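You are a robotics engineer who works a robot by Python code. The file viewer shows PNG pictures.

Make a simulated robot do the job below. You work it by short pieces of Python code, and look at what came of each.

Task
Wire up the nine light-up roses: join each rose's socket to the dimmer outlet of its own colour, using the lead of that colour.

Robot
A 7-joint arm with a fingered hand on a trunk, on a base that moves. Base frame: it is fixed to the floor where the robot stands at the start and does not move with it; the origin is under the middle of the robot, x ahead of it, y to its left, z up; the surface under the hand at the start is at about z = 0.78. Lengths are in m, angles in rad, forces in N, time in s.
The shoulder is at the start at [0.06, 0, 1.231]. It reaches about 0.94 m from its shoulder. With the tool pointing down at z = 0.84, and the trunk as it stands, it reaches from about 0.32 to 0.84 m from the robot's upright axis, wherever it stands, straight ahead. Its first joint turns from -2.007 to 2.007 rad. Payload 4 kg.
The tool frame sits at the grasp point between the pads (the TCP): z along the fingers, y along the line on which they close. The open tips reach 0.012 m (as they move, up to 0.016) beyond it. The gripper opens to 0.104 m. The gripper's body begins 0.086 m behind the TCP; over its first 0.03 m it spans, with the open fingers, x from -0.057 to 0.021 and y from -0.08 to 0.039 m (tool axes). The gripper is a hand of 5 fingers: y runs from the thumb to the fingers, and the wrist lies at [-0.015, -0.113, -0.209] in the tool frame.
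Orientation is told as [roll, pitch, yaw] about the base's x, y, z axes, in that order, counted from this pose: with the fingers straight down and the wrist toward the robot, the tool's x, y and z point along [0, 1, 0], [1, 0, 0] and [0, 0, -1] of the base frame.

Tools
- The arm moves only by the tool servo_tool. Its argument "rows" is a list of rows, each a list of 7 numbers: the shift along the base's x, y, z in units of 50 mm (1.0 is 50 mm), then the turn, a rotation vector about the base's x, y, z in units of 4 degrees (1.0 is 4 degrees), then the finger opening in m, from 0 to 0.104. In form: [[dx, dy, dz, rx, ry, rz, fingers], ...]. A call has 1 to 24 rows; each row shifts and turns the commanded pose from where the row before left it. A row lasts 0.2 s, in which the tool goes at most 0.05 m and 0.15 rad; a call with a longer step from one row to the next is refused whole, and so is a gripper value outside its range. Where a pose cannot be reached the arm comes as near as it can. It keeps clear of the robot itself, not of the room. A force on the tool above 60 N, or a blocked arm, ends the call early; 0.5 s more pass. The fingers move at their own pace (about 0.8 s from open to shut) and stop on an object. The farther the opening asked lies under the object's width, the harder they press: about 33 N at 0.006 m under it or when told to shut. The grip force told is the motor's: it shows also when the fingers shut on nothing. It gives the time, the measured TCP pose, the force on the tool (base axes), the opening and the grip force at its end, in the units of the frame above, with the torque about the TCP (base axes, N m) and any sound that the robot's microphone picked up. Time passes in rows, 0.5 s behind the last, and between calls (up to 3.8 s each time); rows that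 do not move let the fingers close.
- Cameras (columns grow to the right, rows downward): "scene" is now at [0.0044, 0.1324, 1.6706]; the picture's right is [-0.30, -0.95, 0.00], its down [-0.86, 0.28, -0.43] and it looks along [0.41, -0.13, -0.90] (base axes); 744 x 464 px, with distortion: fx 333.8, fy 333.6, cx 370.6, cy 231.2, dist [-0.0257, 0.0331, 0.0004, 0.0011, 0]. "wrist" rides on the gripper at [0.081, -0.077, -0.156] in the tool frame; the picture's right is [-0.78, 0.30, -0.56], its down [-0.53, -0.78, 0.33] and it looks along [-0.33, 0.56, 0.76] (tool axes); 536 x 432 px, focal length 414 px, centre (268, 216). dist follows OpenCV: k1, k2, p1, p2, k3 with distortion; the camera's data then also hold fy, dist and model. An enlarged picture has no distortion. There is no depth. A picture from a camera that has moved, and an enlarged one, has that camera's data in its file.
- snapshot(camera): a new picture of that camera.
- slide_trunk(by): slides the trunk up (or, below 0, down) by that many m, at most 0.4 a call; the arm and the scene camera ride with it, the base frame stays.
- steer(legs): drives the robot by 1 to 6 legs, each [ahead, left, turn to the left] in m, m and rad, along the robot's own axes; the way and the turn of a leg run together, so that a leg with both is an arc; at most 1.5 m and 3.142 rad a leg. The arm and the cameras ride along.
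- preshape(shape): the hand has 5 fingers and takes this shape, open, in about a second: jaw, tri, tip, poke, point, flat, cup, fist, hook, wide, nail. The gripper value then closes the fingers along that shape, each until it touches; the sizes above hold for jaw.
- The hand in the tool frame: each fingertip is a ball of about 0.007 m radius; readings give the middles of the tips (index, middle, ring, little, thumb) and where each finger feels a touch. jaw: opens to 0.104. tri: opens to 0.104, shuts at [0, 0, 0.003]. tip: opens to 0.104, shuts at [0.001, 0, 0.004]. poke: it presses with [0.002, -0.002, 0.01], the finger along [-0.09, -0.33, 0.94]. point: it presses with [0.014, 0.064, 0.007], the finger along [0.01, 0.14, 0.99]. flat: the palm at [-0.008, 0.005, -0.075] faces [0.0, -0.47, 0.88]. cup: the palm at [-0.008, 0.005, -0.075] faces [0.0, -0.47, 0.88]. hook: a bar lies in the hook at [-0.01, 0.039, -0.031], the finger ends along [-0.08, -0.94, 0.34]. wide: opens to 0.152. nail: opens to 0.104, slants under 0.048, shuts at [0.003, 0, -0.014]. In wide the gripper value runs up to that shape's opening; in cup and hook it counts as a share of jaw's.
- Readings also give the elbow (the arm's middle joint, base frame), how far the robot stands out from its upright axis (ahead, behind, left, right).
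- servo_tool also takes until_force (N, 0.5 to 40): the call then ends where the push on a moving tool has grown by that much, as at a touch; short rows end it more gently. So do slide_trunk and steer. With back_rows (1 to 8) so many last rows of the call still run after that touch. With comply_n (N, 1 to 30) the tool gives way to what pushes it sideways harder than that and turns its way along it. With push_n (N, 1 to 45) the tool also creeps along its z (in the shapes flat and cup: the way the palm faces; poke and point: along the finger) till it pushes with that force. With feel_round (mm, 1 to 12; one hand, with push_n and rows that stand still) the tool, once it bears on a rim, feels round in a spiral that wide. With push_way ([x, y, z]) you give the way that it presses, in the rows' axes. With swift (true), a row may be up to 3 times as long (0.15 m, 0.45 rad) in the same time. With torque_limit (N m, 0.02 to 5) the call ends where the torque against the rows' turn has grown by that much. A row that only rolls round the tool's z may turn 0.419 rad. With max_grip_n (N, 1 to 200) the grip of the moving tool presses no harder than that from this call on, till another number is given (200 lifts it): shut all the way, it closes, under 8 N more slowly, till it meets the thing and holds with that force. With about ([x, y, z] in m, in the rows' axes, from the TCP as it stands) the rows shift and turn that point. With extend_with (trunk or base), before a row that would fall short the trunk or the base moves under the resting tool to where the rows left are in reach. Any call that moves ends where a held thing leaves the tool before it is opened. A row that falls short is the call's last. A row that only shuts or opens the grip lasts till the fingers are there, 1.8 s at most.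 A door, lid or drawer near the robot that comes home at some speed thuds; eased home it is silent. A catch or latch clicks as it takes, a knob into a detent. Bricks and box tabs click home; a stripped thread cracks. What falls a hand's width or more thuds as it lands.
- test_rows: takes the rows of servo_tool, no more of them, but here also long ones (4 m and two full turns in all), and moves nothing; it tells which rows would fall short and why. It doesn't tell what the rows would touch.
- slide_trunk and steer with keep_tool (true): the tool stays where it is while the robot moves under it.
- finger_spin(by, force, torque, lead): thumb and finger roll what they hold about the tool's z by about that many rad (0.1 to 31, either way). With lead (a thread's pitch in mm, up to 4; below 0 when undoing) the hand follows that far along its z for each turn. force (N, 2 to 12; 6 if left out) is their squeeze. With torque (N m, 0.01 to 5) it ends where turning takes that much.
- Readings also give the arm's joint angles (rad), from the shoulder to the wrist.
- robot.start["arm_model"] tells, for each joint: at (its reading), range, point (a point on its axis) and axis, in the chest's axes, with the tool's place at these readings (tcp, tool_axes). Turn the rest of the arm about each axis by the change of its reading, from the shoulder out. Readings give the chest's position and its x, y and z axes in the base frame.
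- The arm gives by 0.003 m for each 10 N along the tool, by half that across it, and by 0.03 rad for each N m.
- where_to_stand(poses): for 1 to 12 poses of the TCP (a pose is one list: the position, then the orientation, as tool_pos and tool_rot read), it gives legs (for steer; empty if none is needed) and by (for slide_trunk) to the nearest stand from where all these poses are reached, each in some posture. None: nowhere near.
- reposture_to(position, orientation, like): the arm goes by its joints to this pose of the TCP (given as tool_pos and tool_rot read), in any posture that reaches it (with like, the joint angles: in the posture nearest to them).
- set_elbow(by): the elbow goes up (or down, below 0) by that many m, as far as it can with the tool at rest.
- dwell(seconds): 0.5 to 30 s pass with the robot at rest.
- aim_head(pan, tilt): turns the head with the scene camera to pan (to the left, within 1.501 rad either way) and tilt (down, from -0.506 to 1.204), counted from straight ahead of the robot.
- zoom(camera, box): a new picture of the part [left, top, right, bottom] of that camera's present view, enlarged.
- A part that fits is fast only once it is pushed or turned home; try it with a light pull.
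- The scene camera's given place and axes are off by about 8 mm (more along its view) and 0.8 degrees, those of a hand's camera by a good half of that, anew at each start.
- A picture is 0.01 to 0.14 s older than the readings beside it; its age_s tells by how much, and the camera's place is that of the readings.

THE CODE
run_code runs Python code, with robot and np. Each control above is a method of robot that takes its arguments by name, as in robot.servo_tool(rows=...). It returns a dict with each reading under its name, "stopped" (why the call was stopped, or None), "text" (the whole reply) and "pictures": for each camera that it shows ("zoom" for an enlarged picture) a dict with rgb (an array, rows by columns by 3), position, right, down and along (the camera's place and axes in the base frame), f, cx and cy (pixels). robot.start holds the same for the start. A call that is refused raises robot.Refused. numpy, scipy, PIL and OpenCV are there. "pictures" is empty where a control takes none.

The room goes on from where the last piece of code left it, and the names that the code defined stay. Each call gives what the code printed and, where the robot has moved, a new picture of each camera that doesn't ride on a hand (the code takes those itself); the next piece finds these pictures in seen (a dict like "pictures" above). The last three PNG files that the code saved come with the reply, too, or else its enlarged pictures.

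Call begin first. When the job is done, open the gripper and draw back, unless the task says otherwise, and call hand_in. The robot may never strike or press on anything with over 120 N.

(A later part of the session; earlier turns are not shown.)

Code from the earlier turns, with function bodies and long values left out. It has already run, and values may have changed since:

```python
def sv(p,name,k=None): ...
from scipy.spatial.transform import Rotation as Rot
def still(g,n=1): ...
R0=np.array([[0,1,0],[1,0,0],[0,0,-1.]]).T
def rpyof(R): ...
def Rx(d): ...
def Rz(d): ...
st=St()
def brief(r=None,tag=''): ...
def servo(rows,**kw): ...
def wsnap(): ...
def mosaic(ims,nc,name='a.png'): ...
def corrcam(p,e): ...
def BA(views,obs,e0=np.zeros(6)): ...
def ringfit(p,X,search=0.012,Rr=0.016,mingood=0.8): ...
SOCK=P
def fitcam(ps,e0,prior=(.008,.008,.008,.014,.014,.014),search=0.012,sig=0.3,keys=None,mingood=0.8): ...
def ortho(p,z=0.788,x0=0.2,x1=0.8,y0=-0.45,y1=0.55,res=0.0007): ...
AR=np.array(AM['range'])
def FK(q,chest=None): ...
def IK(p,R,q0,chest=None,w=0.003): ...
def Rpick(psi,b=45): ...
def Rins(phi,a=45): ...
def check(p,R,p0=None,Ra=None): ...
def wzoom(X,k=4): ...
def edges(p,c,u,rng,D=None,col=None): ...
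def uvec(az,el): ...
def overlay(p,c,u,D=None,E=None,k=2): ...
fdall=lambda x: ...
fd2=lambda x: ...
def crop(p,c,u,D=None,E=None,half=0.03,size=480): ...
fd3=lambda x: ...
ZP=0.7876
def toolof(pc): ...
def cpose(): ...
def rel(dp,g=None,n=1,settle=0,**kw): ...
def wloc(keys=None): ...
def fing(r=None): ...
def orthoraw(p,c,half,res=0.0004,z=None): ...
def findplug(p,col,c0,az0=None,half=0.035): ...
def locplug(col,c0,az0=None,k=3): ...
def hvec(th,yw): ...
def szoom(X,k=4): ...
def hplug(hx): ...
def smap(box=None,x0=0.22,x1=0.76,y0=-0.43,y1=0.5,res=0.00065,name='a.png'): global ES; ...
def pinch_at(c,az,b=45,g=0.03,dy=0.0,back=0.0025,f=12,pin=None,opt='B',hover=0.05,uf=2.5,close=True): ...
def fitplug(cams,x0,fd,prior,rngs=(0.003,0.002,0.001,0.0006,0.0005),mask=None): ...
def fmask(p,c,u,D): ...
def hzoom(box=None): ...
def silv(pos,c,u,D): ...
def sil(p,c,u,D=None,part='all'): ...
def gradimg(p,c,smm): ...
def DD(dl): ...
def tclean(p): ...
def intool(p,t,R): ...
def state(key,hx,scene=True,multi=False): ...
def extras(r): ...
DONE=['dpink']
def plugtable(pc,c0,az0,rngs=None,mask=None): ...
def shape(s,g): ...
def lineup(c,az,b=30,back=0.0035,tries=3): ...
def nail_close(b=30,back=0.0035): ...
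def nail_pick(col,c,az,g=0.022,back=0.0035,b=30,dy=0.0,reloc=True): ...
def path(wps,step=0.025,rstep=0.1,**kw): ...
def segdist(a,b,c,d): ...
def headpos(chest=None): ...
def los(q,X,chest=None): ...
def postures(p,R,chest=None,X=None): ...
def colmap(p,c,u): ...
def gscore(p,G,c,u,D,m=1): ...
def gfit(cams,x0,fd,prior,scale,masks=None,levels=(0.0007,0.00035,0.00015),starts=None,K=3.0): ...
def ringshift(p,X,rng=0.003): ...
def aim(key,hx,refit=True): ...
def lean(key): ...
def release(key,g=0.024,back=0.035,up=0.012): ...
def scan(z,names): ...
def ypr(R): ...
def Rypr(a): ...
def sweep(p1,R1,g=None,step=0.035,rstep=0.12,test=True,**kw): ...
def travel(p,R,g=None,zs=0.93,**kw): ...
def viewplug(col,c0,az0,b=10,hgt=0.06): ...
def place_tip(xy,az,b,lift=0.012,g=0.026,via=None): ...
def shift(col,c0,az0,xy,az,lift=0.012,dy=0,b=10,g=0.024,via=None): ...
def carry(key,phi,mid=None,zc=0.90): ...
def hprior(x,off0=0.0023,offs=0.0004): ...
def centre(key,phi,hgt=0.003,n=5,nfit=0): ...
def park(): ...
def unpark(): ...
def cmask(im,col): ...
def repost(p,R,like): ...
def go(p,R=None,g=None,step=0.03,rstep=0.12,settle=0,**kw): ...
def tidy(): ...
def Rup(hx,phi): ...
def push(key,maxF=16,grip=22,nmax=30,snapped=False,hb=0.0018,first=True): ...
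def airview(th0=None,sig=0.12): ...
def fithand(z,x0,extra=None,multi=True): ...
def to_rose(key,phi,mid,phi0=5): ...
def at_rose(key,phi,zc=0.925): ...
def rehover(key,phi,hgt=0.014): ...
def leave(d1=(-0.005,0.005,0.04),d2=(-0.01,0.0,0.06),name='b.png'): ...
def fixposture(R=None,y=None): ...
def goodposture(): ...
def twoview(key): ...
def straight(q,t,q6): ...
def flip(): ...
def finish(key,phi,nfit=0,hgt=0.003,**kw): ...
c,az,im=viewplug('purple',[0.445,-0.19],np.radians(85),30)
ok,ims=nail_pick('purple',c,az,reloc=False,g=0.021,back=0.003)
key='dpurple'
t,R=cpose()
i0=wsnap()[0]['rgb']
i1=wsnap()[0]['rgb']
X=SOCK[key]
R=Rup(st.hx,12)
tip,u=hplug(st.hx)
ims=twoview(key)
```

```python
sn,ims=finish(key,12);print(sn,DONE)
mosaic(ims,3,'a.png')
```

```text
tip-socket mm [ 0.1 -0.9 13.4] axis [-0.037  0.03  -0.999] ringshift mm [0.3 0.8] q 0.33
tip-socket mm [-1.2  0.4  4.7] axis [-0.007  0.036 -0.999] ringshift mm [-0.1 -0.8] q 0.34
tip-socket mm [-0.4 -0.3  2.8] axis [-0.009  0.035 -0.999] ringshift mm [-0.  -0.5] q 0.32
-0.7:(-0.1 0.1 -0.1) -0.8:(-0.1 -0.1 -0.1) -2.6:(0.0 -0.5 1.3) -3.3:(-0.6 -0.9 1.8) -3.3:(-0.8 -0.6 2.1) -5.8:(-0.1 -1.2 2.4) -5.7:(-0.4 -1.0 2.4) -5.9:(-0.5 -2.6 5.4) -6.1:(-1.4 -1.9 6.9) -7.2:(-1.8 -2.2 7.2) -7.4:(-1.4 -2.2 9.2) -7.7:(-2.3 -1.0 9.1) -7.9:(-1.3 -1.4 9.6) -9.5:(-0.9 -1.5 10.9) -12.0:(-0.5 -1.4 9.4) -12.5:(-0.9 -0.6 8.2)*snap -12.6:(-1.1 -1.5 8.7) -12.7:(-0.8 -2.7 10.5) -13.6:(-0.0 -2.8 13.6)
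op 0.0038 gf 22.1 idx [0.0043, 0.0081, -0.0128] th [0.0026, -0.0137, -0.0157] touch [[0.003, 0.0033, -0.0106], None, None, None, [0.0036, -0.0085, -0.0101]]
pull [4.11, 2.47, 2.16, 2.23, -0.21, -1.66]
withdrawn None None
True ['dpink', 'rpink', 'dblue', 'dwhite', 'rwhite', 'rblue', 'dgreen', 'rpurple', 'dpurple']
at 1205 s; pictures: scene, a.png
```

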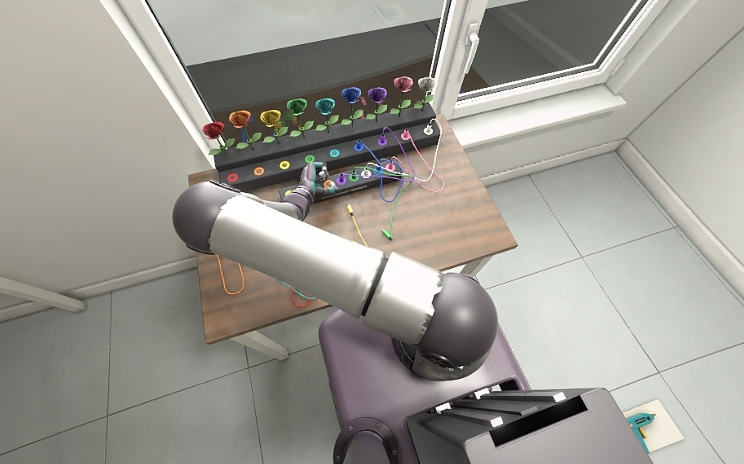

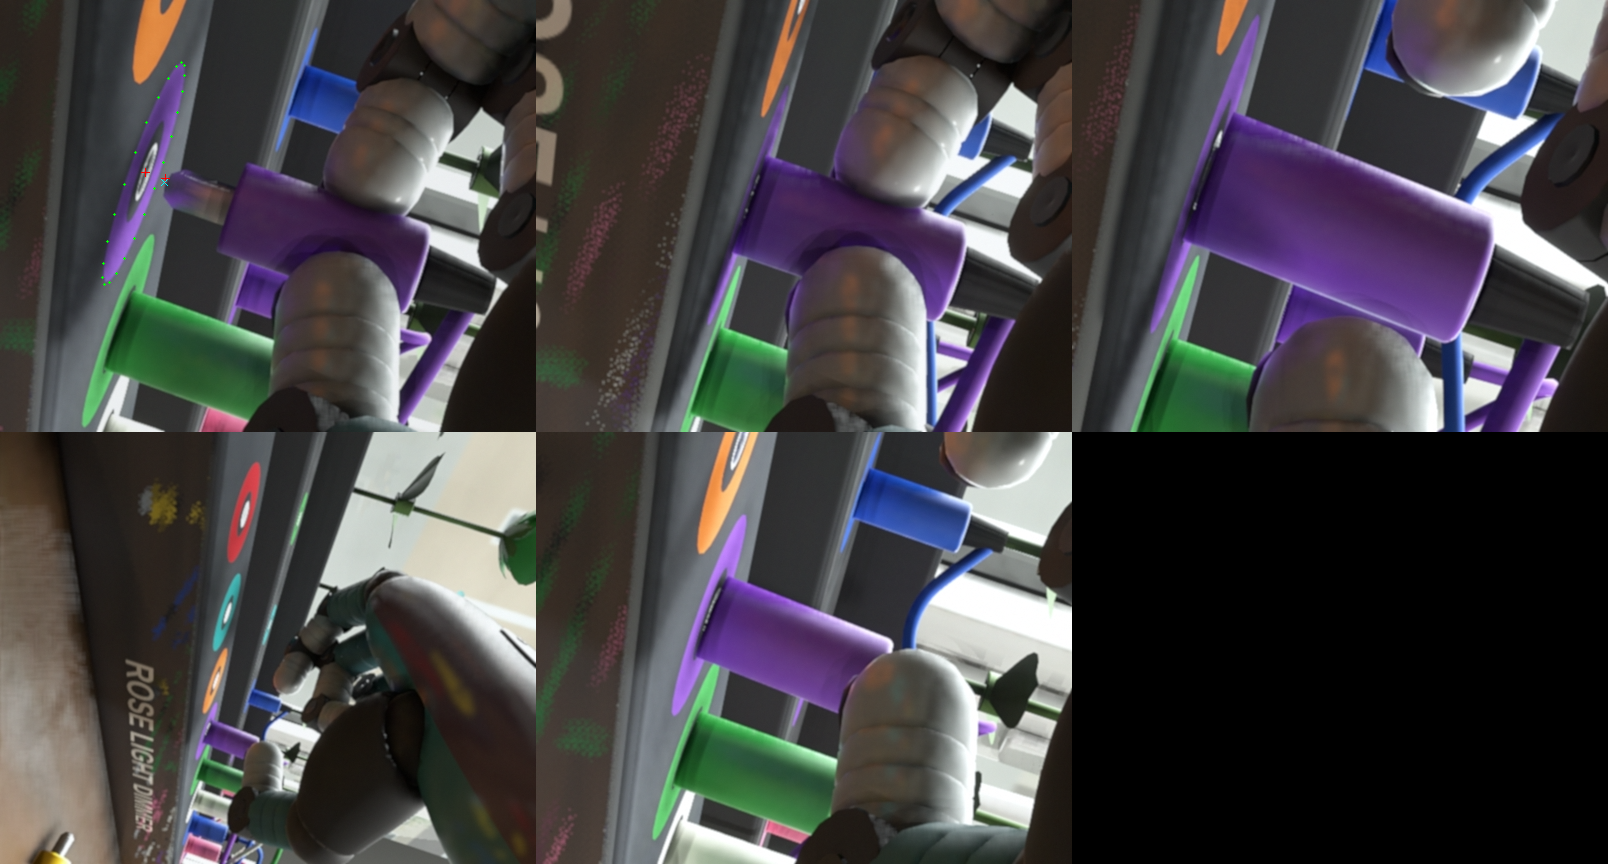

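```python
if leave(): 
    park(); smap()
    sv(szoom([0.35,0.23,0.785],6),'c.png',1.8)
```

```text
None None
None None
at 1217 s; pictures: scene, b.png, a.png, c.png
```

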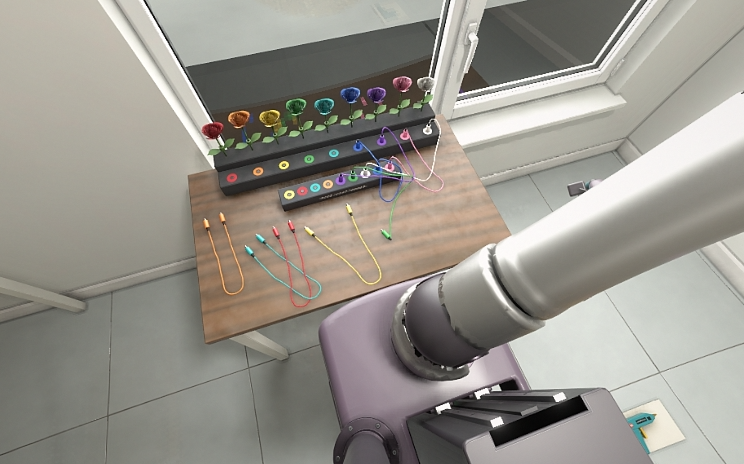

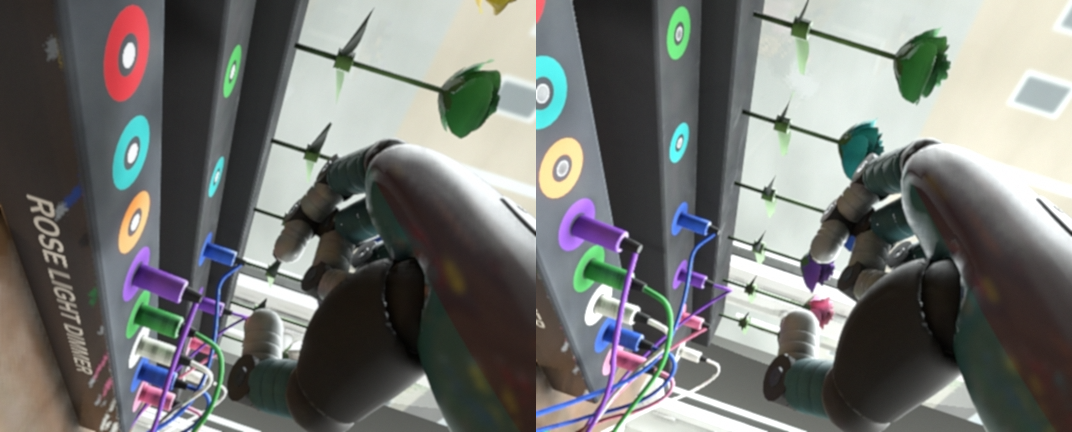

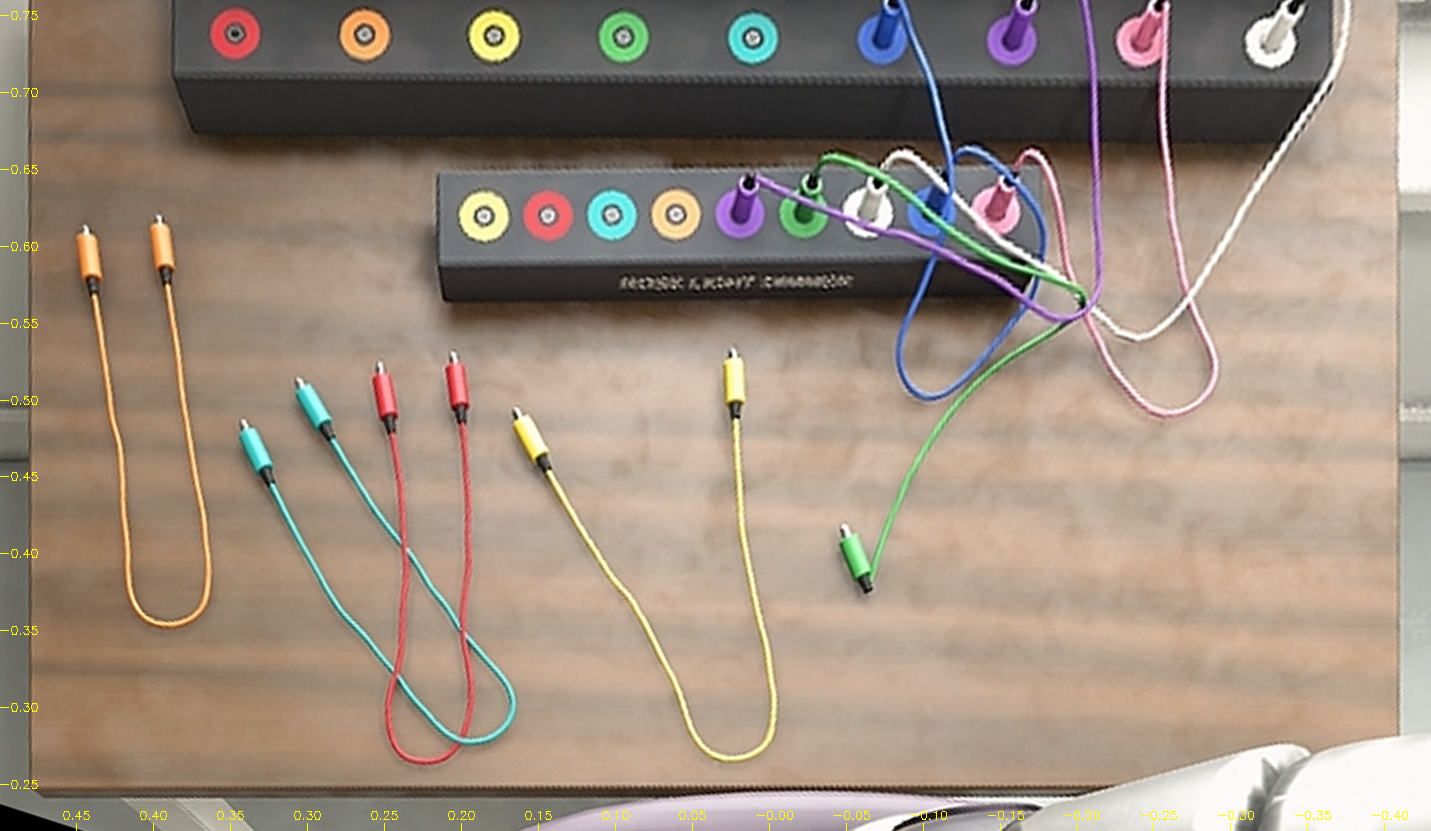

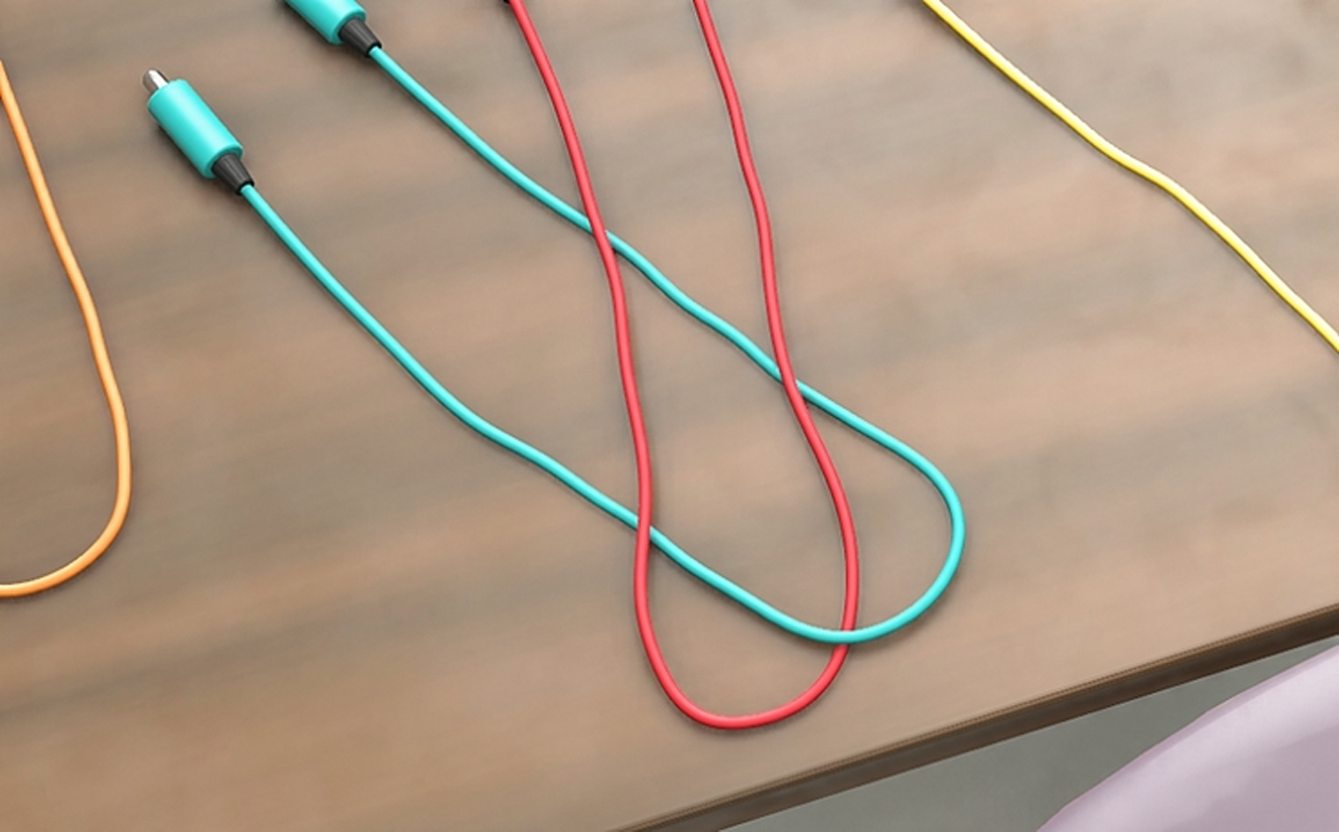

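```python
def view2(col,c0,az0,b,shp=None,opt=0):
    if shp: shape(shp,0.04)
    c,az,im=viewplug(col,c0,np.radians(az0),b)
    if st.r['joint angles'][5]>0:
        goodposture();c,az,im=viewplug(col,c if c is not None else c0,az if az is not None else np.radians(az0),b)
    tidy();brief();return c,az,im
unpark()
c,az,im=view2('green',[0.40,-0.055],20,10,'tip')
if c is not None and st.r['joint angles'][5]<0:
    ok=pinch_at(c,az,b=10,g=0.028,dy=-0.002,hover=0.03,f=7,back=-0.002)
    i1=hzoom()['rgb']
    if ok and st.r.get('touch'):
        ok=place_tip([0.385,-0.22],np.radians(85),10,lift=0.015)
    mosaic([im,i1,wsnap()[0]['rgb']],3,'a.png');print(ok);brief()
```

```text
plug green [ 0.397  -0.0546  0.7876] az 22.0 inl 50.4 seed [ 0.3965 -0.0565] 29.4 area 362 rings 0
 t 1227.5 p [0.3782, -0.0474, 0.8478] rot [0.174, 0.003, -1.222] F [0.25, -0.4, -0.07] op 0.04 gf 0.0 q [-0.325, 1.105, -0.131, 2.267, 0.916, -0.665, 0.703] 
down at [-0.1193 -0.2138  2.1805] []
op 0.0251 gf 0.1 idx [0.0002, 0.0212, 0.0039] th [-0.0003, -0.0204, 0.003] touch [None, None, None, None, [-0.0067, -0.023, 0.0115]]
op 0.0028 gf 7.0 idx [0.0016, 0.0101, 0.0054] th [-0.0002, -0.0125, 0.0026] touch [[0.0016, 0.0051, 0.0061], None, None, None, [-0.0021, -0.0073, 0.0056]]
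op 0.0025 gf 6.7 idx [0.0009, 0.008, 0.0046] th [-0.0017, -0.0121, 0.0026] touch [[0.0007, 0.0055, 0.0062], None, None, None, [-0.0012, -0.0064, 0.0047]]
True
 t 1243.5 p [0.385, -0.2206, 0.834] rot [0.177, -0.001, -0.088] F [0.2, -0.2, -0.7] op 0.0279 gf 0.0 q [0.326, 1.29, -0.602, 1.969, -0.963, -1.134, 0.737]
at 1244 s; pictures: scene, a.png
```

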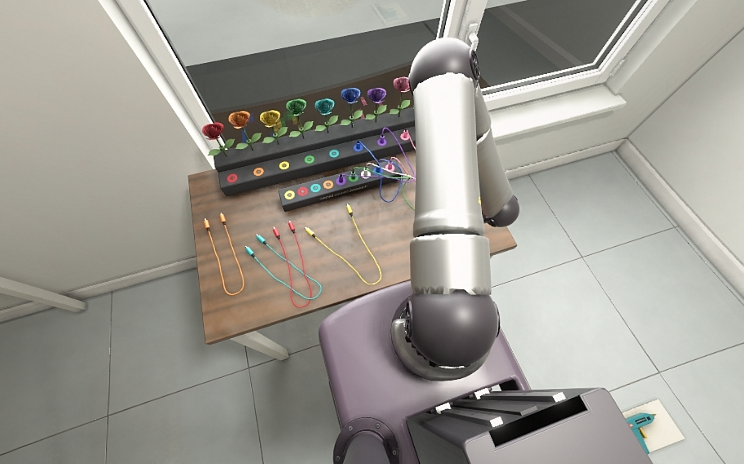

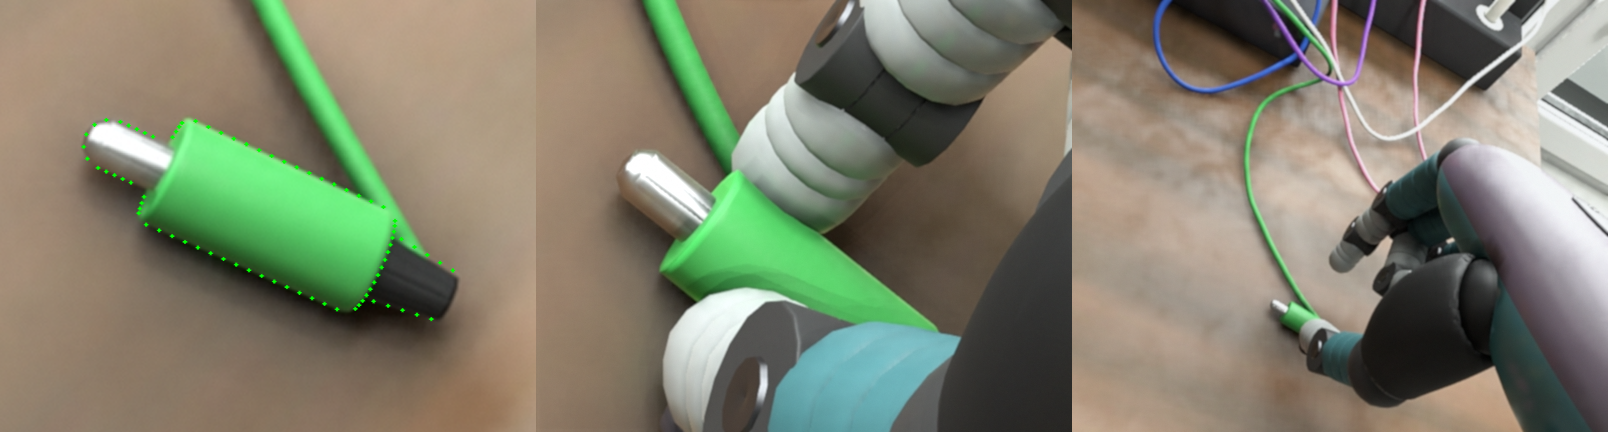

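```python
sweep([0.38,-0.2,0.95],cpose()[1])
c,az,im=view2('yellow',[0.513,0.023],0,10,'tip')
if c is not None and st.r['joint angles'][5]<0:
    ok=pinch_at(c,az,b=10,g=0.024,hover=0.03,f=7,back=0.0)
    i1=hzoom()['rgb']
    if ok and st.r.get('touch'):
        ok=place_tip([0.495,0.095],np.radians(18),10,lift=0.012)
    mosaic([im,i1,wsnap()[0]['rgb']],3,'a.png');print(ok);brief()
sweep([0.48,0.1,0.95],cpose()[1])
for nm,R in (('B b10',Rpick(5,10)),('B b0',Rpick(5,0)),('B b30',Rpick(5,30)),('A',Rpick(185,0)),('A-10',Rpick(185,-10)),('A10',Rpick(185,10))):
    for p in ([0.593,0.442,0.79],[0.60,0.394,0.79]):
        r=robot.where_to_stand(poses=[list(p)+list(map(float,rpyof(R)))]);print(nm,p,r['text'][:160])
```

```text
plug yellow [0.5102 0.023  0.7876] az 2.4 inl 49.7 seed [0.5096 0.0215] 3.4 area 320 rings 1
 t 1257.6 p [0.4404, 0.0357, 1.0204] rot [0.172, 0.002, -1.566] F [-0.3, 0.0, -0.3] op 0.0401 gf 0.1 q [-0.344, 0.565, 0.096, 2.063, 2.21, -0.929, -0.351] 
plug yellow [0.51   0.0231 0.7876] az 2.2 inl 49.2 seed [0.5094 0.0217] 3.4 area 316 rings 2
 t 1259.7 p [0.4878, 0.0348, 0.8458] rot [0.174, 0.002, -1.533] F [-0.2, 0.15, 0.16] op 0.0401 gf 0.0 q [-0.367, 1.107, 0.005, 1.785, 1.963, -0.73, -0.091] 
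down at [-0.4599  0.5427  2.4158] ['dpurple']
op 0.0254 gf 0.0 idx [0.0019, 0.0191, 0.0037] th [0.0001, -0.0195, 0.0031] touch None
op 0.0089 gf 7.2 idx [0.002, 0.011, 0.0032] th [-0.0008, -0.0113, 0.0015] touch [[0.0004, 0.0061, 0.0056], None, None, None, [0.0002, -0.0047, 0.0037]]
op 0.0081 gf 7.0 idx [0.002, 0.011, 0.0032] th [0.001, -0.0109, 0.0031] touch [[0.0012, 0.006, 0.0054], None, None, None, [0.001, -0.0047, 0.0036]]
True
 t 1274.9 p [0.4938, 0.0925, 0.8322] rot [0.172, -0.002, -1.255] F [1.3, -0.3, -0.5] op 0.0269 gf 0.0 q [-0.497, 1.141, -0.01, 1.778, 1.803, -0.677, -0.072] 
B b10 [0.593, 0.442, 0.79] legs: [[0.15, 0.15, 0.0]]
by: 0.0
B b10 [0.6, 0.394, 0.79] legs: [[0.15, 0.15, 0.0]]
by: 0.0
B b0 [0.593, 0.442, 0.79] legs: [[0.15, 0.15, 0.0]]
by: -0.1
B b0 [0.6, 0.394, 0.79] legs: [[0.15, 0.15, 0.0]]
by: 0.0
B b30 [0.593, 0.442, 0.79] legs: [[0.15, 0.15, 0.0]]
by: 0.0
B b30 [0.6, 0.394, 0.79] legs: [[0.075, 0.15, 0.0]]
by: 0.0
A [0.593, 0.442, 0.79] legs: [[0.15, 0.075, 0.0]]
by: 0.0
A [0.6, 0.394, 0.79] legs: [[0.15, 0.0, 0.0]]
by: 0.0
A-10 [0.593, 0.442, 0.79] legs: [[0.075, 0.075, 0.0]]
by: 0.0
A-10 [0.6, 0.394, 0.79] legs: [[0.075, 0.075, 0.0]]
by: 0.0
A10 [0.593, 0.442, 0.79] legs: [[0.15, 0.15, 0.0]]
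by: 0.0
A10 [0.6, 0.394, 0.79] legs: [[0.15, 0.075, 0.0]]
by: 0.0
at 1276 s; pictures: scene, a.png
```

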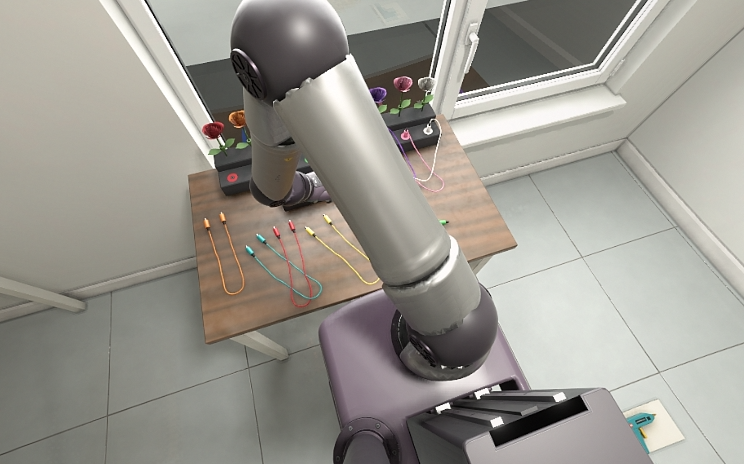

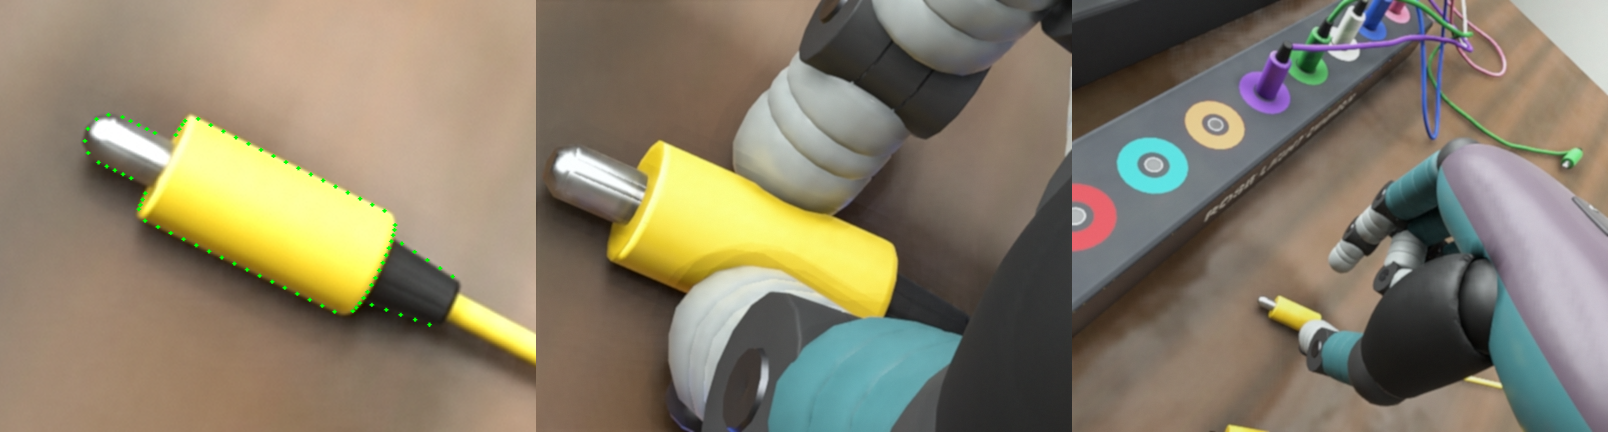

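```python
print(AR); print({k:st.r[k] for k in st.r if k not in('pictures','text')})
def reach(p,R,seeds=None):
    best=None;az=-np.arctan2(p[1],p[0])
    for s3 in (-0.8,0,0.8):
      for s5,s7 in ((1.5,0),(0,0),(-1.5,0),(1.5,-1.5),(-1.5,1.5),(0,-1.5),(0,1.5)):
        q,e=IK(np.array(p),R,[az,1.3,s3,1.2,s5,-0.7,s7],w=0.001)
        cst=e*100+0.01*(abs(q[4])+abs(q[6])+abs(q[2]))+(1 if q[5]>0 else 0)
        if best is None or cst<best[0]: best=(cst,e,q)
    return round(best[1],4),np.round(best[2],2)
for nm,R in (('B b10',Rpick(5,10)),('B b30',Rpick(5,30)),('A',Rpick(185,0)),('A-20',Rpick(185,-20))):
    for p in ([0.593,0.442,0.79],[0.60,0.394,0.79]):
        print(nm,p,reach(p,R))
print('rred',reach([0.70,0.336,0.85],Rins(73,62)))
```

```text
[[-1.9548  1.9548]
 [-0.3142  2.7053]
 [-2.5656  2.5656]
 [ 0.0349  2.6529]
 [-2.8623  2.8623]
 [-2.0071  2.0071]
 [-3.002   3.002 ]]
{'stopped': None, 'time': 1276.1, 'tool_pos': [0.4798, 0.1001, 0.9504], 'tool_rot': [0.174, -0.002, -1.256], 'wrist_force': [-0.2, -0.8, 0.7], 'torque': [-0.01, 0.03, 0.02], 'opening': 0.0269, 'finger_force': 0.0, 'shape': 'tip', 'fingertips': [[0.0, 0.0197, 0.0037], [-0.0098, -0.0039, -0.0479], [-0.0259, -0.0071, -0.0553], [-0.0375, -0.0071, -0.0617], [-0.0002, -0.0209, 0.0033]], 'joint angles': [-0.457, 0.801, 0.072, 1.95, 1.958, -0.791, -0.284], 'elbow': [0.2878, 0.112, 1.477], "joints allow a turn about the tool's z of": [4.538, -6.283], 'trunk travel left (down, up)': [-0.813, 0.177], 'robot x, y, heading': [-0.0008, -0.002, -0.001], 'stands out': [0.5, 0.276, 0.276, 0.276], 'chest position': [0.0012, 0.0016, 1.2328], 'chest axes': [[1.0, 0.0, -0.0011], [0.0, 1.0, -0.0011], [0.0011, 0.0011, 1.0]], 'head pan, tilt': [-0.311, 1.124]}
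B b10 [0.593, 0.442, 0.79] (np.float64(0.0493), array([-0.83,  1.89,  1.27,  0.05,  1.3 , -1.53, -0.63]))
B b10 [0.6, 0.394, 0.79] (np.float64(0.0264), array([-0.78,  1.9 ,  1.26,  0.05,  1.3 , -1.54, -0.67]))
B b30 [0.593, 0.442, 0.79] (np.float64(0.0235), array([-0.9 ,  1.94,  1.16,  0.05,  1.2 , -1.44, -0.34]))
B b30 [0.6, 0.394, 0.79] (np.float64(0.0), array([-0.8 ,  1.97,  1.54,  0.13,  0.77, -1.49, -0.34]))
A [0.593, 0.442, 0.79] (np.float64(0.0), array([-0.66,  1.78, -0.74,  0.37, -1.57, -1.02,  1.5 ]))
A [0.6, 0.394, 0.79] (np.float64(0.0), array([-0.65,  1.71, -0.67,  0.56, -1.57, -1.04,  1.32]))
A-20 [0.593, 0.442, 0.79] (np.float64(0.0), array([-0.66,  1.52, -0.16,  0.9 , -1.65, -0.5 ,  0.77]))
A-20 [0.6, 0.394, 0.79] (np.float64(0.0), array([-0.58,  1.48, -0.14,  1.01, -1.59, -0.53,  0.61]))
rred (np.float64(0.0), array([-0.71,  1.49, -0.23,  1.17,  0.27, -0.65, -1.16]))
at 1276 s; pictures: none, as the robot has not moved
```

```python
def RA(az_deg,b): return Rz(az_deg+90)@Rx(-b)@R0
print(ypr(RA(5,20)),ypr(cpose()[1]))
sweep([0.47,0.2,0.98],Rz(0)@R0,g=0.04);brief()
sweep([0.55,0.38,0.95],RA(5,20));brief()
def viewA(col,c0,az0,b=20,hgt=0.06):
    c0=np.r_[c0[:2],ZP];u=uvec(az0,0);nl=np.array([-u[1],u[0],0])
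    sweep(c0+[0,0,hgt]+0.0*u-0.012*nl,RA(np.degrees(az0),b),g=0.04);servo(still(0.04,1));brief()
    return locplug(col,c0,az0)
c,az,im=viewA('orange',[0.593,0.442],np.radians(5))
mosaic([im,wsnap()[0]['rgb']],2,'a.png')
```

```text
(np.float64(95.0), np.float64(0.0), np.float64(-20.000000000000004)) (np.float64(-71.88057172400076), np.float64(-0.1314206646991573), np.float64(9.938061163682136))
 t 1278.9 p [0.4693, 0.1984, 0.9792] rot [-0.001, -0.002, -0.002] F [0.7, 0.2, 0.3] op 0.0398 gf 0.1 q [-0.494, 0.651, 0.072, 2.098, 1.11, -0.403, -0.648] 
 t 1282.4 p [0.5507, 0.3799, 0.9484] rot [-0.344, 0.004, 1.66] F [-0.1, 0.2, -0.7] op 0.0398 gf 0.1 q [-0.106, 1.122, 0.658, 1.468, -0.101, 0.178, -1.396] 
 t 1284.8 p [0.5943, 0.4297, 0.8469] rot [-0.35, -0.002, 1.656] F [0.31, 0.16, -0.01] op 0.0398 gf 0.0 q [-0.241, 1.456, 0.651, 1.066, -0.155, 0.227, -1.447] 
plug orange [0.5929 0.4423 0.7876] az 7.9 inl 33.3 seed [0.5957 0.4427] 10.3 area 333 rings 0
at 1285 s; pictures: scene, a.png
```

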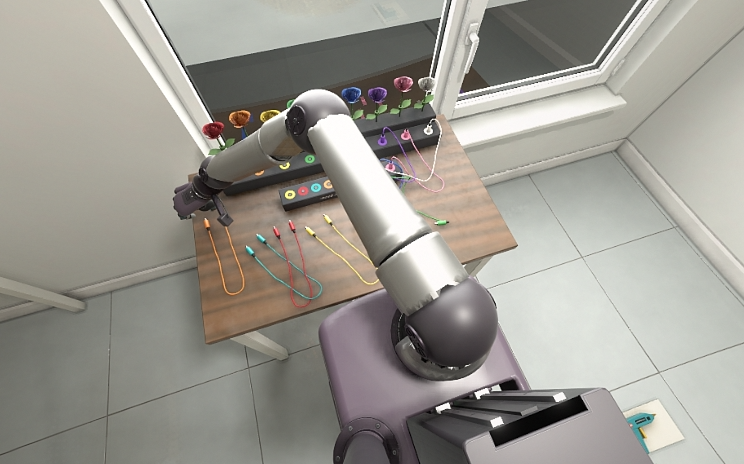

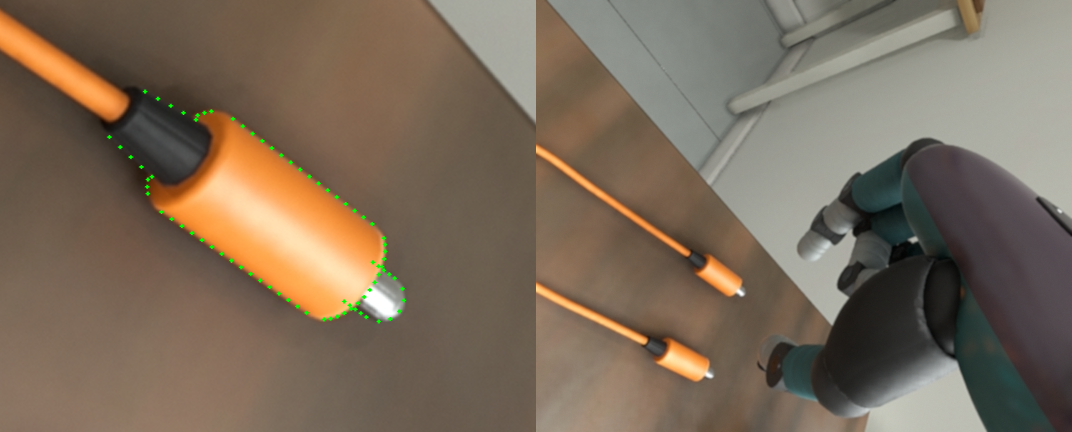

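```python
def testpath(poses,g=None):
    p0,Ra=cpose();g=st.g if g is None else g;rows=[]
    for p,R in poses:
        p=np.array(p,float);a0=np.array(ypr(Ra));a1=np.array(ypr(R));n=max(1,int(np.ceil(np.linalg.norm(a1-a0)/30)));Rp=Ra
        for i in range(1,n+1):
            Rn=Rypr(a0+(a1-a0)*i/n);rv=Rot.from_matrix(Rn@Rp.T).as_rotvec();Rp=Rn
            rows.append(list(map(float,list((p-p0)/n/0.05)+list(np.degrees(rv)/4)+[g])))
        p0,Ra=p,R
    return robot.test_rows(rows=rows)['text']
print(testpath([([0.593,0.442,0.792],RA(8,20)),([0.57,0.42,0.92],RA(8,20)),([0.54,0.33,1.05],RA(0,15)),([0.5,0.15,1.03],RA(-10,10)),([0.47,0.02,0.9],RA(-10,10)),([0.46,0.0,0.792],RA(-10,10))]))
ok=pinch_at(c,az,b=20,g=0.022,hover=0.03,f=10,back=0.001,opt='A');print(ok);brief()
mosaic([hzoom()['rgb'],wsnap()[0]['rgb']],2,'a.png')
```

```text
every row is in reach
fingertips at the last pose, as now bent (base frame): [[0.463, 0.026, 0.789], [0.457, -0.005, 0.84], [0.471, -0.011, 0.851], [0.481, -0.013, 0.86], [0.453, -0.029, 0.79]]
down at [-1.9679 -0.143   2.1438] []
op 0.0205 gf 0.1 idx [-0.0006, 0.017, 0.0045] th [-0.0003, -0.0192, 0.0033] touch [None, None, None, None, [0.0035, -0.0224, 0.012]]
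op 0.008 gf 4.3 idx [0.0004, 0.0118, 0.0044] th [-0.0004, -0.0108, 0.0029] touch [[0.0015, 0.006, 0.0064], None, None, None, [0.0003, -0.0059, 0.0048]]
True
 t 1291.5 p [0.5893, 0.4429, 0.7919] rot [-0.35, -0.008, 1.709] F [0.28, -0.12, 0.54] op 0.008 gf 4.3 q [-0.271, 1.646, 0.716, 0.89, -0.166, 0.264, -1.587]
at 1292 s; pictures: scene, a.png
```

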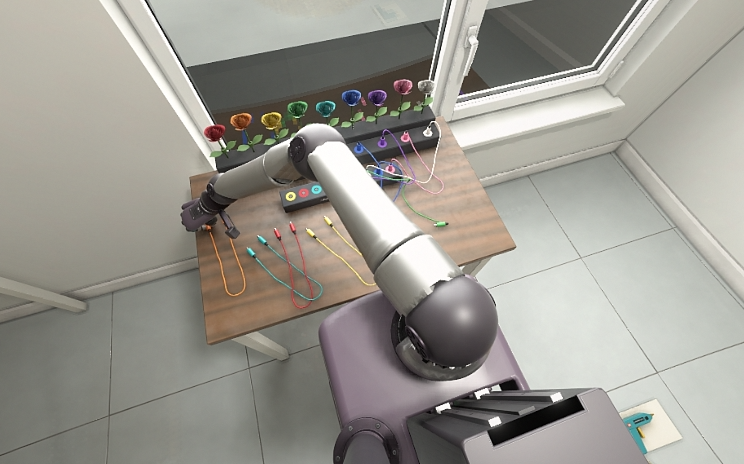

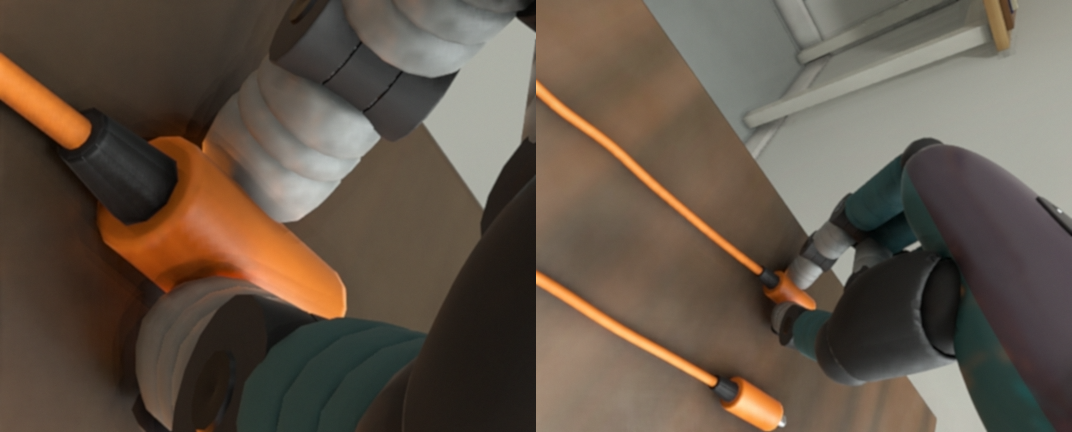

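```python
ok=place_tip([0.505,0.425],np.radians(12+180),-20,lift=0.012);print(ok);brief()
i0=wsnap()[0]['rgb']
sweep([0.49,0.40,0.96],RA(8,20));sweep([0.47,0.36,0.98],R0);brief()
shape('nail',0.04)
c,az,im=view2('orange',[0.505,0.425],12,30)
mosaic([i0,im,wsnap()[0]['rgb']],3,'a.png')
```

```text
op 0.008 gf 3.9 idx [0.0004, 0.0118, 0.0044] th [-0.0004, -0.0108, 0.0029] touch [[0.0012, 0.0059, 0.0053], None, None, None, [0.0006, -0.0055, 0.0045]]
True
 t 1299.0 p [0.5018, 0.4257, 0.8324] rot [-0.351, 0.005, 1.778] F [0.0, 0.0, 0.7] op 0.0263 gf 0.0 q [-0.209, 1.429, 0.663, 1.347, -0.18, 0.054, -1.522] 
 t 1304.8 p [0.4696, 0.3612, 0.9788] rot [-0.001, -0.003, 0.001] F [0.7, -0.9, -0.1] op 0.0263 gf 0.1 q [-1.587, 1.203, -1.049, 1.723, 1.138, 0.384, 0.131] 
plug orange [0.5058 0.4265 0.7876] az 3.2 inl 37.0 seed [0.5072 0.4253] 4.0 area 268 rings 2
 t 1319.2 p [0.4401, 0.4354, 1.0191] rot [0.52, 0.007, -1.361] F [-0.1, 0.1, -0.5] op 0.0401 gf 0.2 q [-1.068, 1.019, 0.115, 1.229, 2.279, -1.358, -0.058] 
plug orange [0.5054 0.4262 0.7876] az 3.5 inl 35.8 seed [0.5048 0.4249] 6.4 area 236 rings 1
elbow up [-1.031, 1.541, 0.101, 0.705, 2.304, -1.396, -0.023] -> [-1.031, 1.541, 0.101, 0.705, 2.304, -1.396, -0.023]
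 t 1322.1 p [0.4846, 0.4439, 0.8463] rot [0.522, -0.001, -1.513] F [-0.4, 0.0, -0.7] op 0.0401 gf 0.1 q [-1.031, 1.541, 0.101, 0.705, 2.304, -1.396, -0.023]
at 1322 s; pictures: scene, a.png
```

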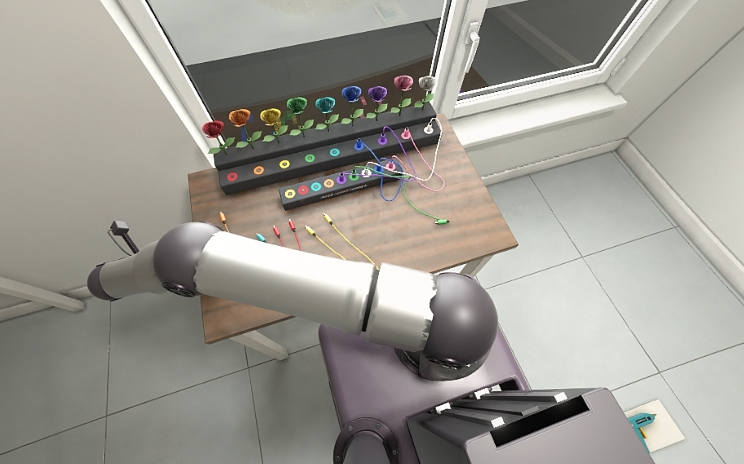

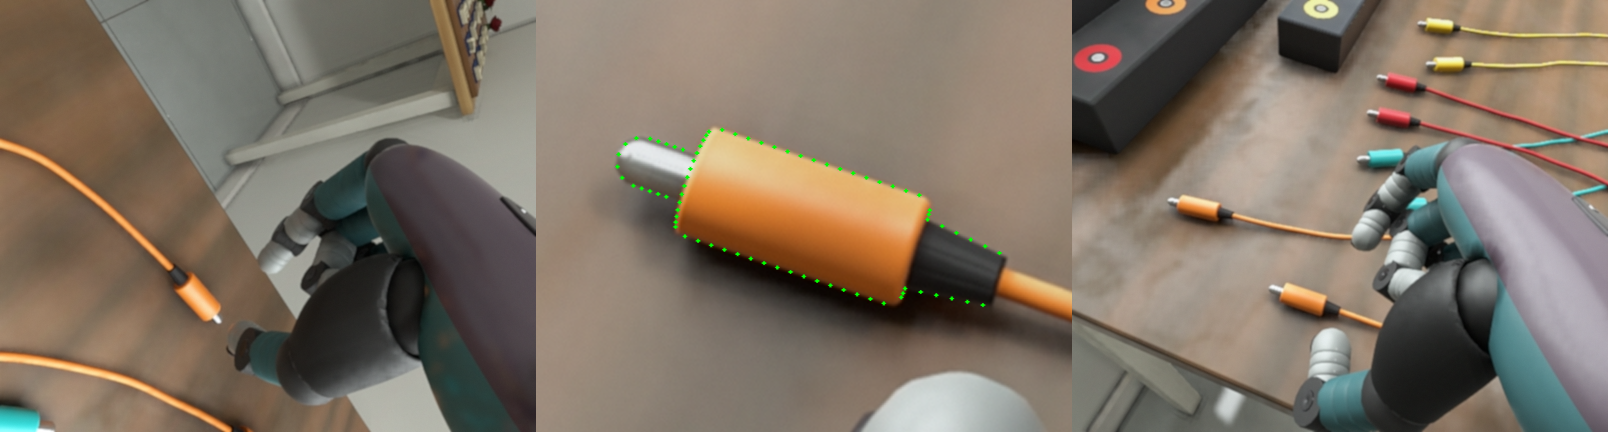

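```python
print(testpath([([0.505,0.426,0.796],Rpick(3.5,30))]))
st.thsig=0.02
ok,ims=nail_pick('orange',c,az,reloc=False,g=0.021,back=0.003);print(ok);brief()
mosaic(ims+[wsnap()[0]['rgb']],3,'a.png')
```

```text
every row is in reach
fingertips at the last pose, as now bent (base frame): [[0.5, 0.397, 0.809], [0.474, 0.426, 0.833], [0.455, 0.429, 0.833], [0.442, 0.428, 0.832], [0.497, 0.451, 0.81]]
down at [ 1.647  -1.265  -0.3266] []
op 0.0209 gf 0.1 idx [0.0035, 0.0187, -0.013] th [0.0032, -0.0184, -0.0152] touch [[-0.0033, 0.0216, -0.0075], None, None, None, [-0.0013, -0.0192, -0.0063]]
lineup: along -2.0 left 3.4 yaw 0.3 score 48.8
lineup: along -0.1 left 0.8 yaw -0.8 score 54.2
op 0.0066 gf 5.0 idx [0.0033, 0.0095, -0.0142] th [0.0027, -0.0129, -0.0143] touch [[0.0027, 0.0046, -0.0122], None, None, None, [0.0019, -0.008, -0.0142]]
inhand c [  4.1  -1.6 -11. ] th 29.0 yw -2.2 dl 0.05 tip [23.5 -2.4 -0.2] score 36.9 prior [-0.7 -0.  -0.4 -0.8  0.3]
True
 t 1333.8 p [0.507, 0.4265, 0.7978] rot [0.518, -0.004, -1.505] F [-0.4, 0.2, -0.9] op 0.0066 gf 5.0 q [-0.988, 1.672, 0.122, 0.583, 2.25, -1.365, -0.049]
at 1334 s; pictures: scene, a.png
```

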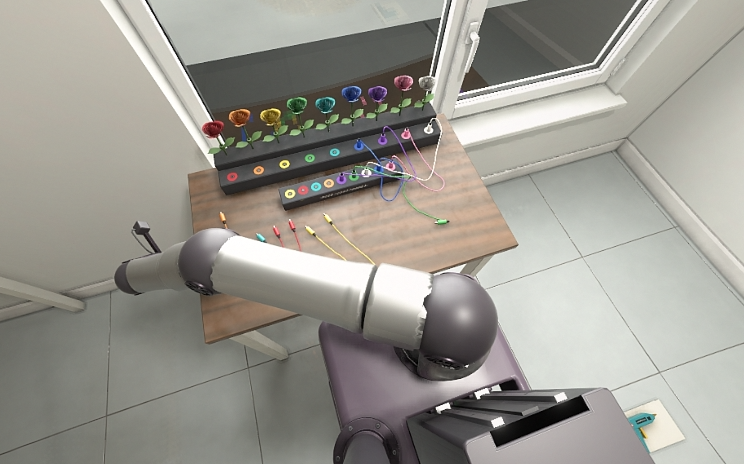

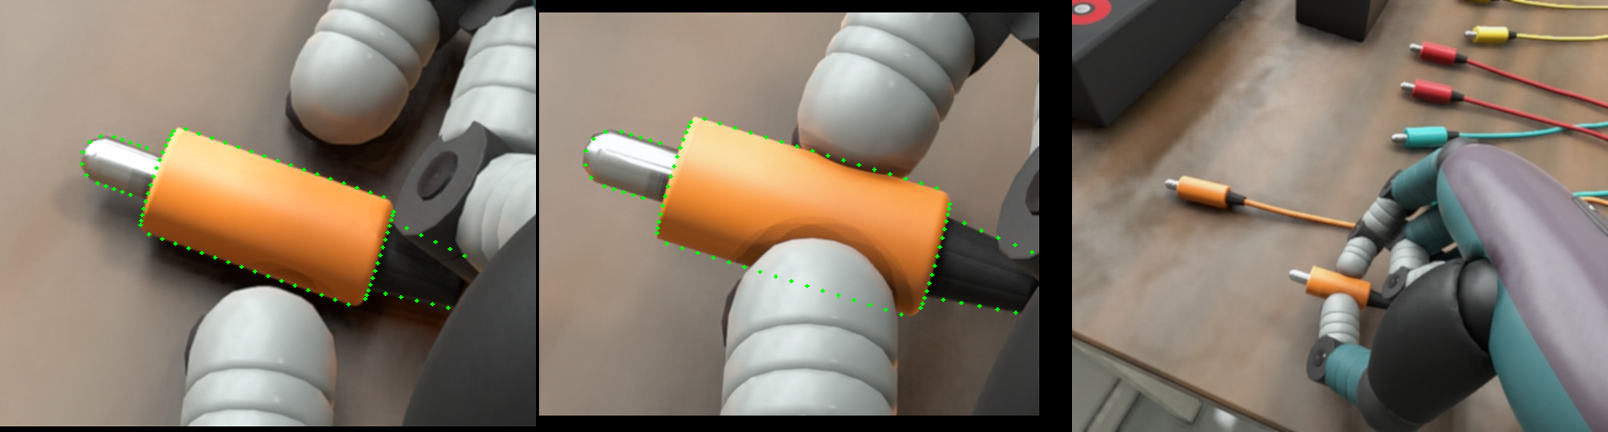

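```python
servo(still(0,4),max_grip_n=16);fing()
P=[([0.505,0.42,0.86],Rpick(5,30)),([0.50,0.41,0.98],Rpick(30,35)),([0.55,0.39,1.18],Rpick(45,45)),([0.575,0.385,1.35],Rpick(45,50)),([0.42,-0.02,1.35],Rpick(20,45)),([0.42,-0.02,1.25],Rpick(20,45))]
print(testpath(P))
for p,R in P[:3]:
    sweep(p,R,step=0.015,rstep=0.06);fing()
brief()
mosaic([hzoom()['rgb'],wsnap()[0]['rgb']],2,'a.png')
```

```text
op 0.006 gf 7.3 idx [0.0033, 0.0095, -0.0142] th [0.0027, -0.0129, -0.0143] touch [[0.0025, 0.0045, -0.0125], None, None, None, [0.0015, -0.0071, -0.0143]]
would fall short: row 5, 6 (row 5: joint 2 at its end (1 is at the shoulder); short by 0.118 m and 0.122 rad; another posture of the arm reaches the last pose; with extend_with the robot looks for a place from which the rows are in reach)
fingertips at the last pose, as now bent (base frame): [[0.416, -0.034, 1.261], [0.375, -0.036, 1.283], [0.358, -0.041, 1.276], [0.346, -0.043, 1.271], [0.407, -0.014, 1.261]]
op 0.006 gf 6.6 idx [0.0033, 0.0095, -0.0142] th [0.0027, -0.0129, -0.0143] touch [[0.0027, 0.0037, -0.013], None, None, None, [0.0028, -0.0075, -0.014]]
op 0.006 gf 7.2 idx [0.0033, 0.0095, -0.0142] th [0.0027, -0.0129, -0.0143] touch [[0.003, 0.0042, -0.0116], None, None, None, [0.003, -0.0084, -0.0131]]
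op 0.0059 gf 7.2 idx [0.0033, 0.0095, -0.0142] th [0.0027, -0.0129, -0.0143] touch [[0.0031, 0.0044, -0.0117], None, None, None, [0.0021, -0.0069, -0.0124]]
 t 1342.1 p [0.5502, 0.3903, 1.179] rot [0.784, 0.003, -0.789] F [1.5, -0.3, -0.9] op 0.0059 gf 7.2 q [-0.864, 0.55, 0.016, 1.658, 1.794, -0.738, -0.215]
at 1342 s; pictures: scene, a.png
```

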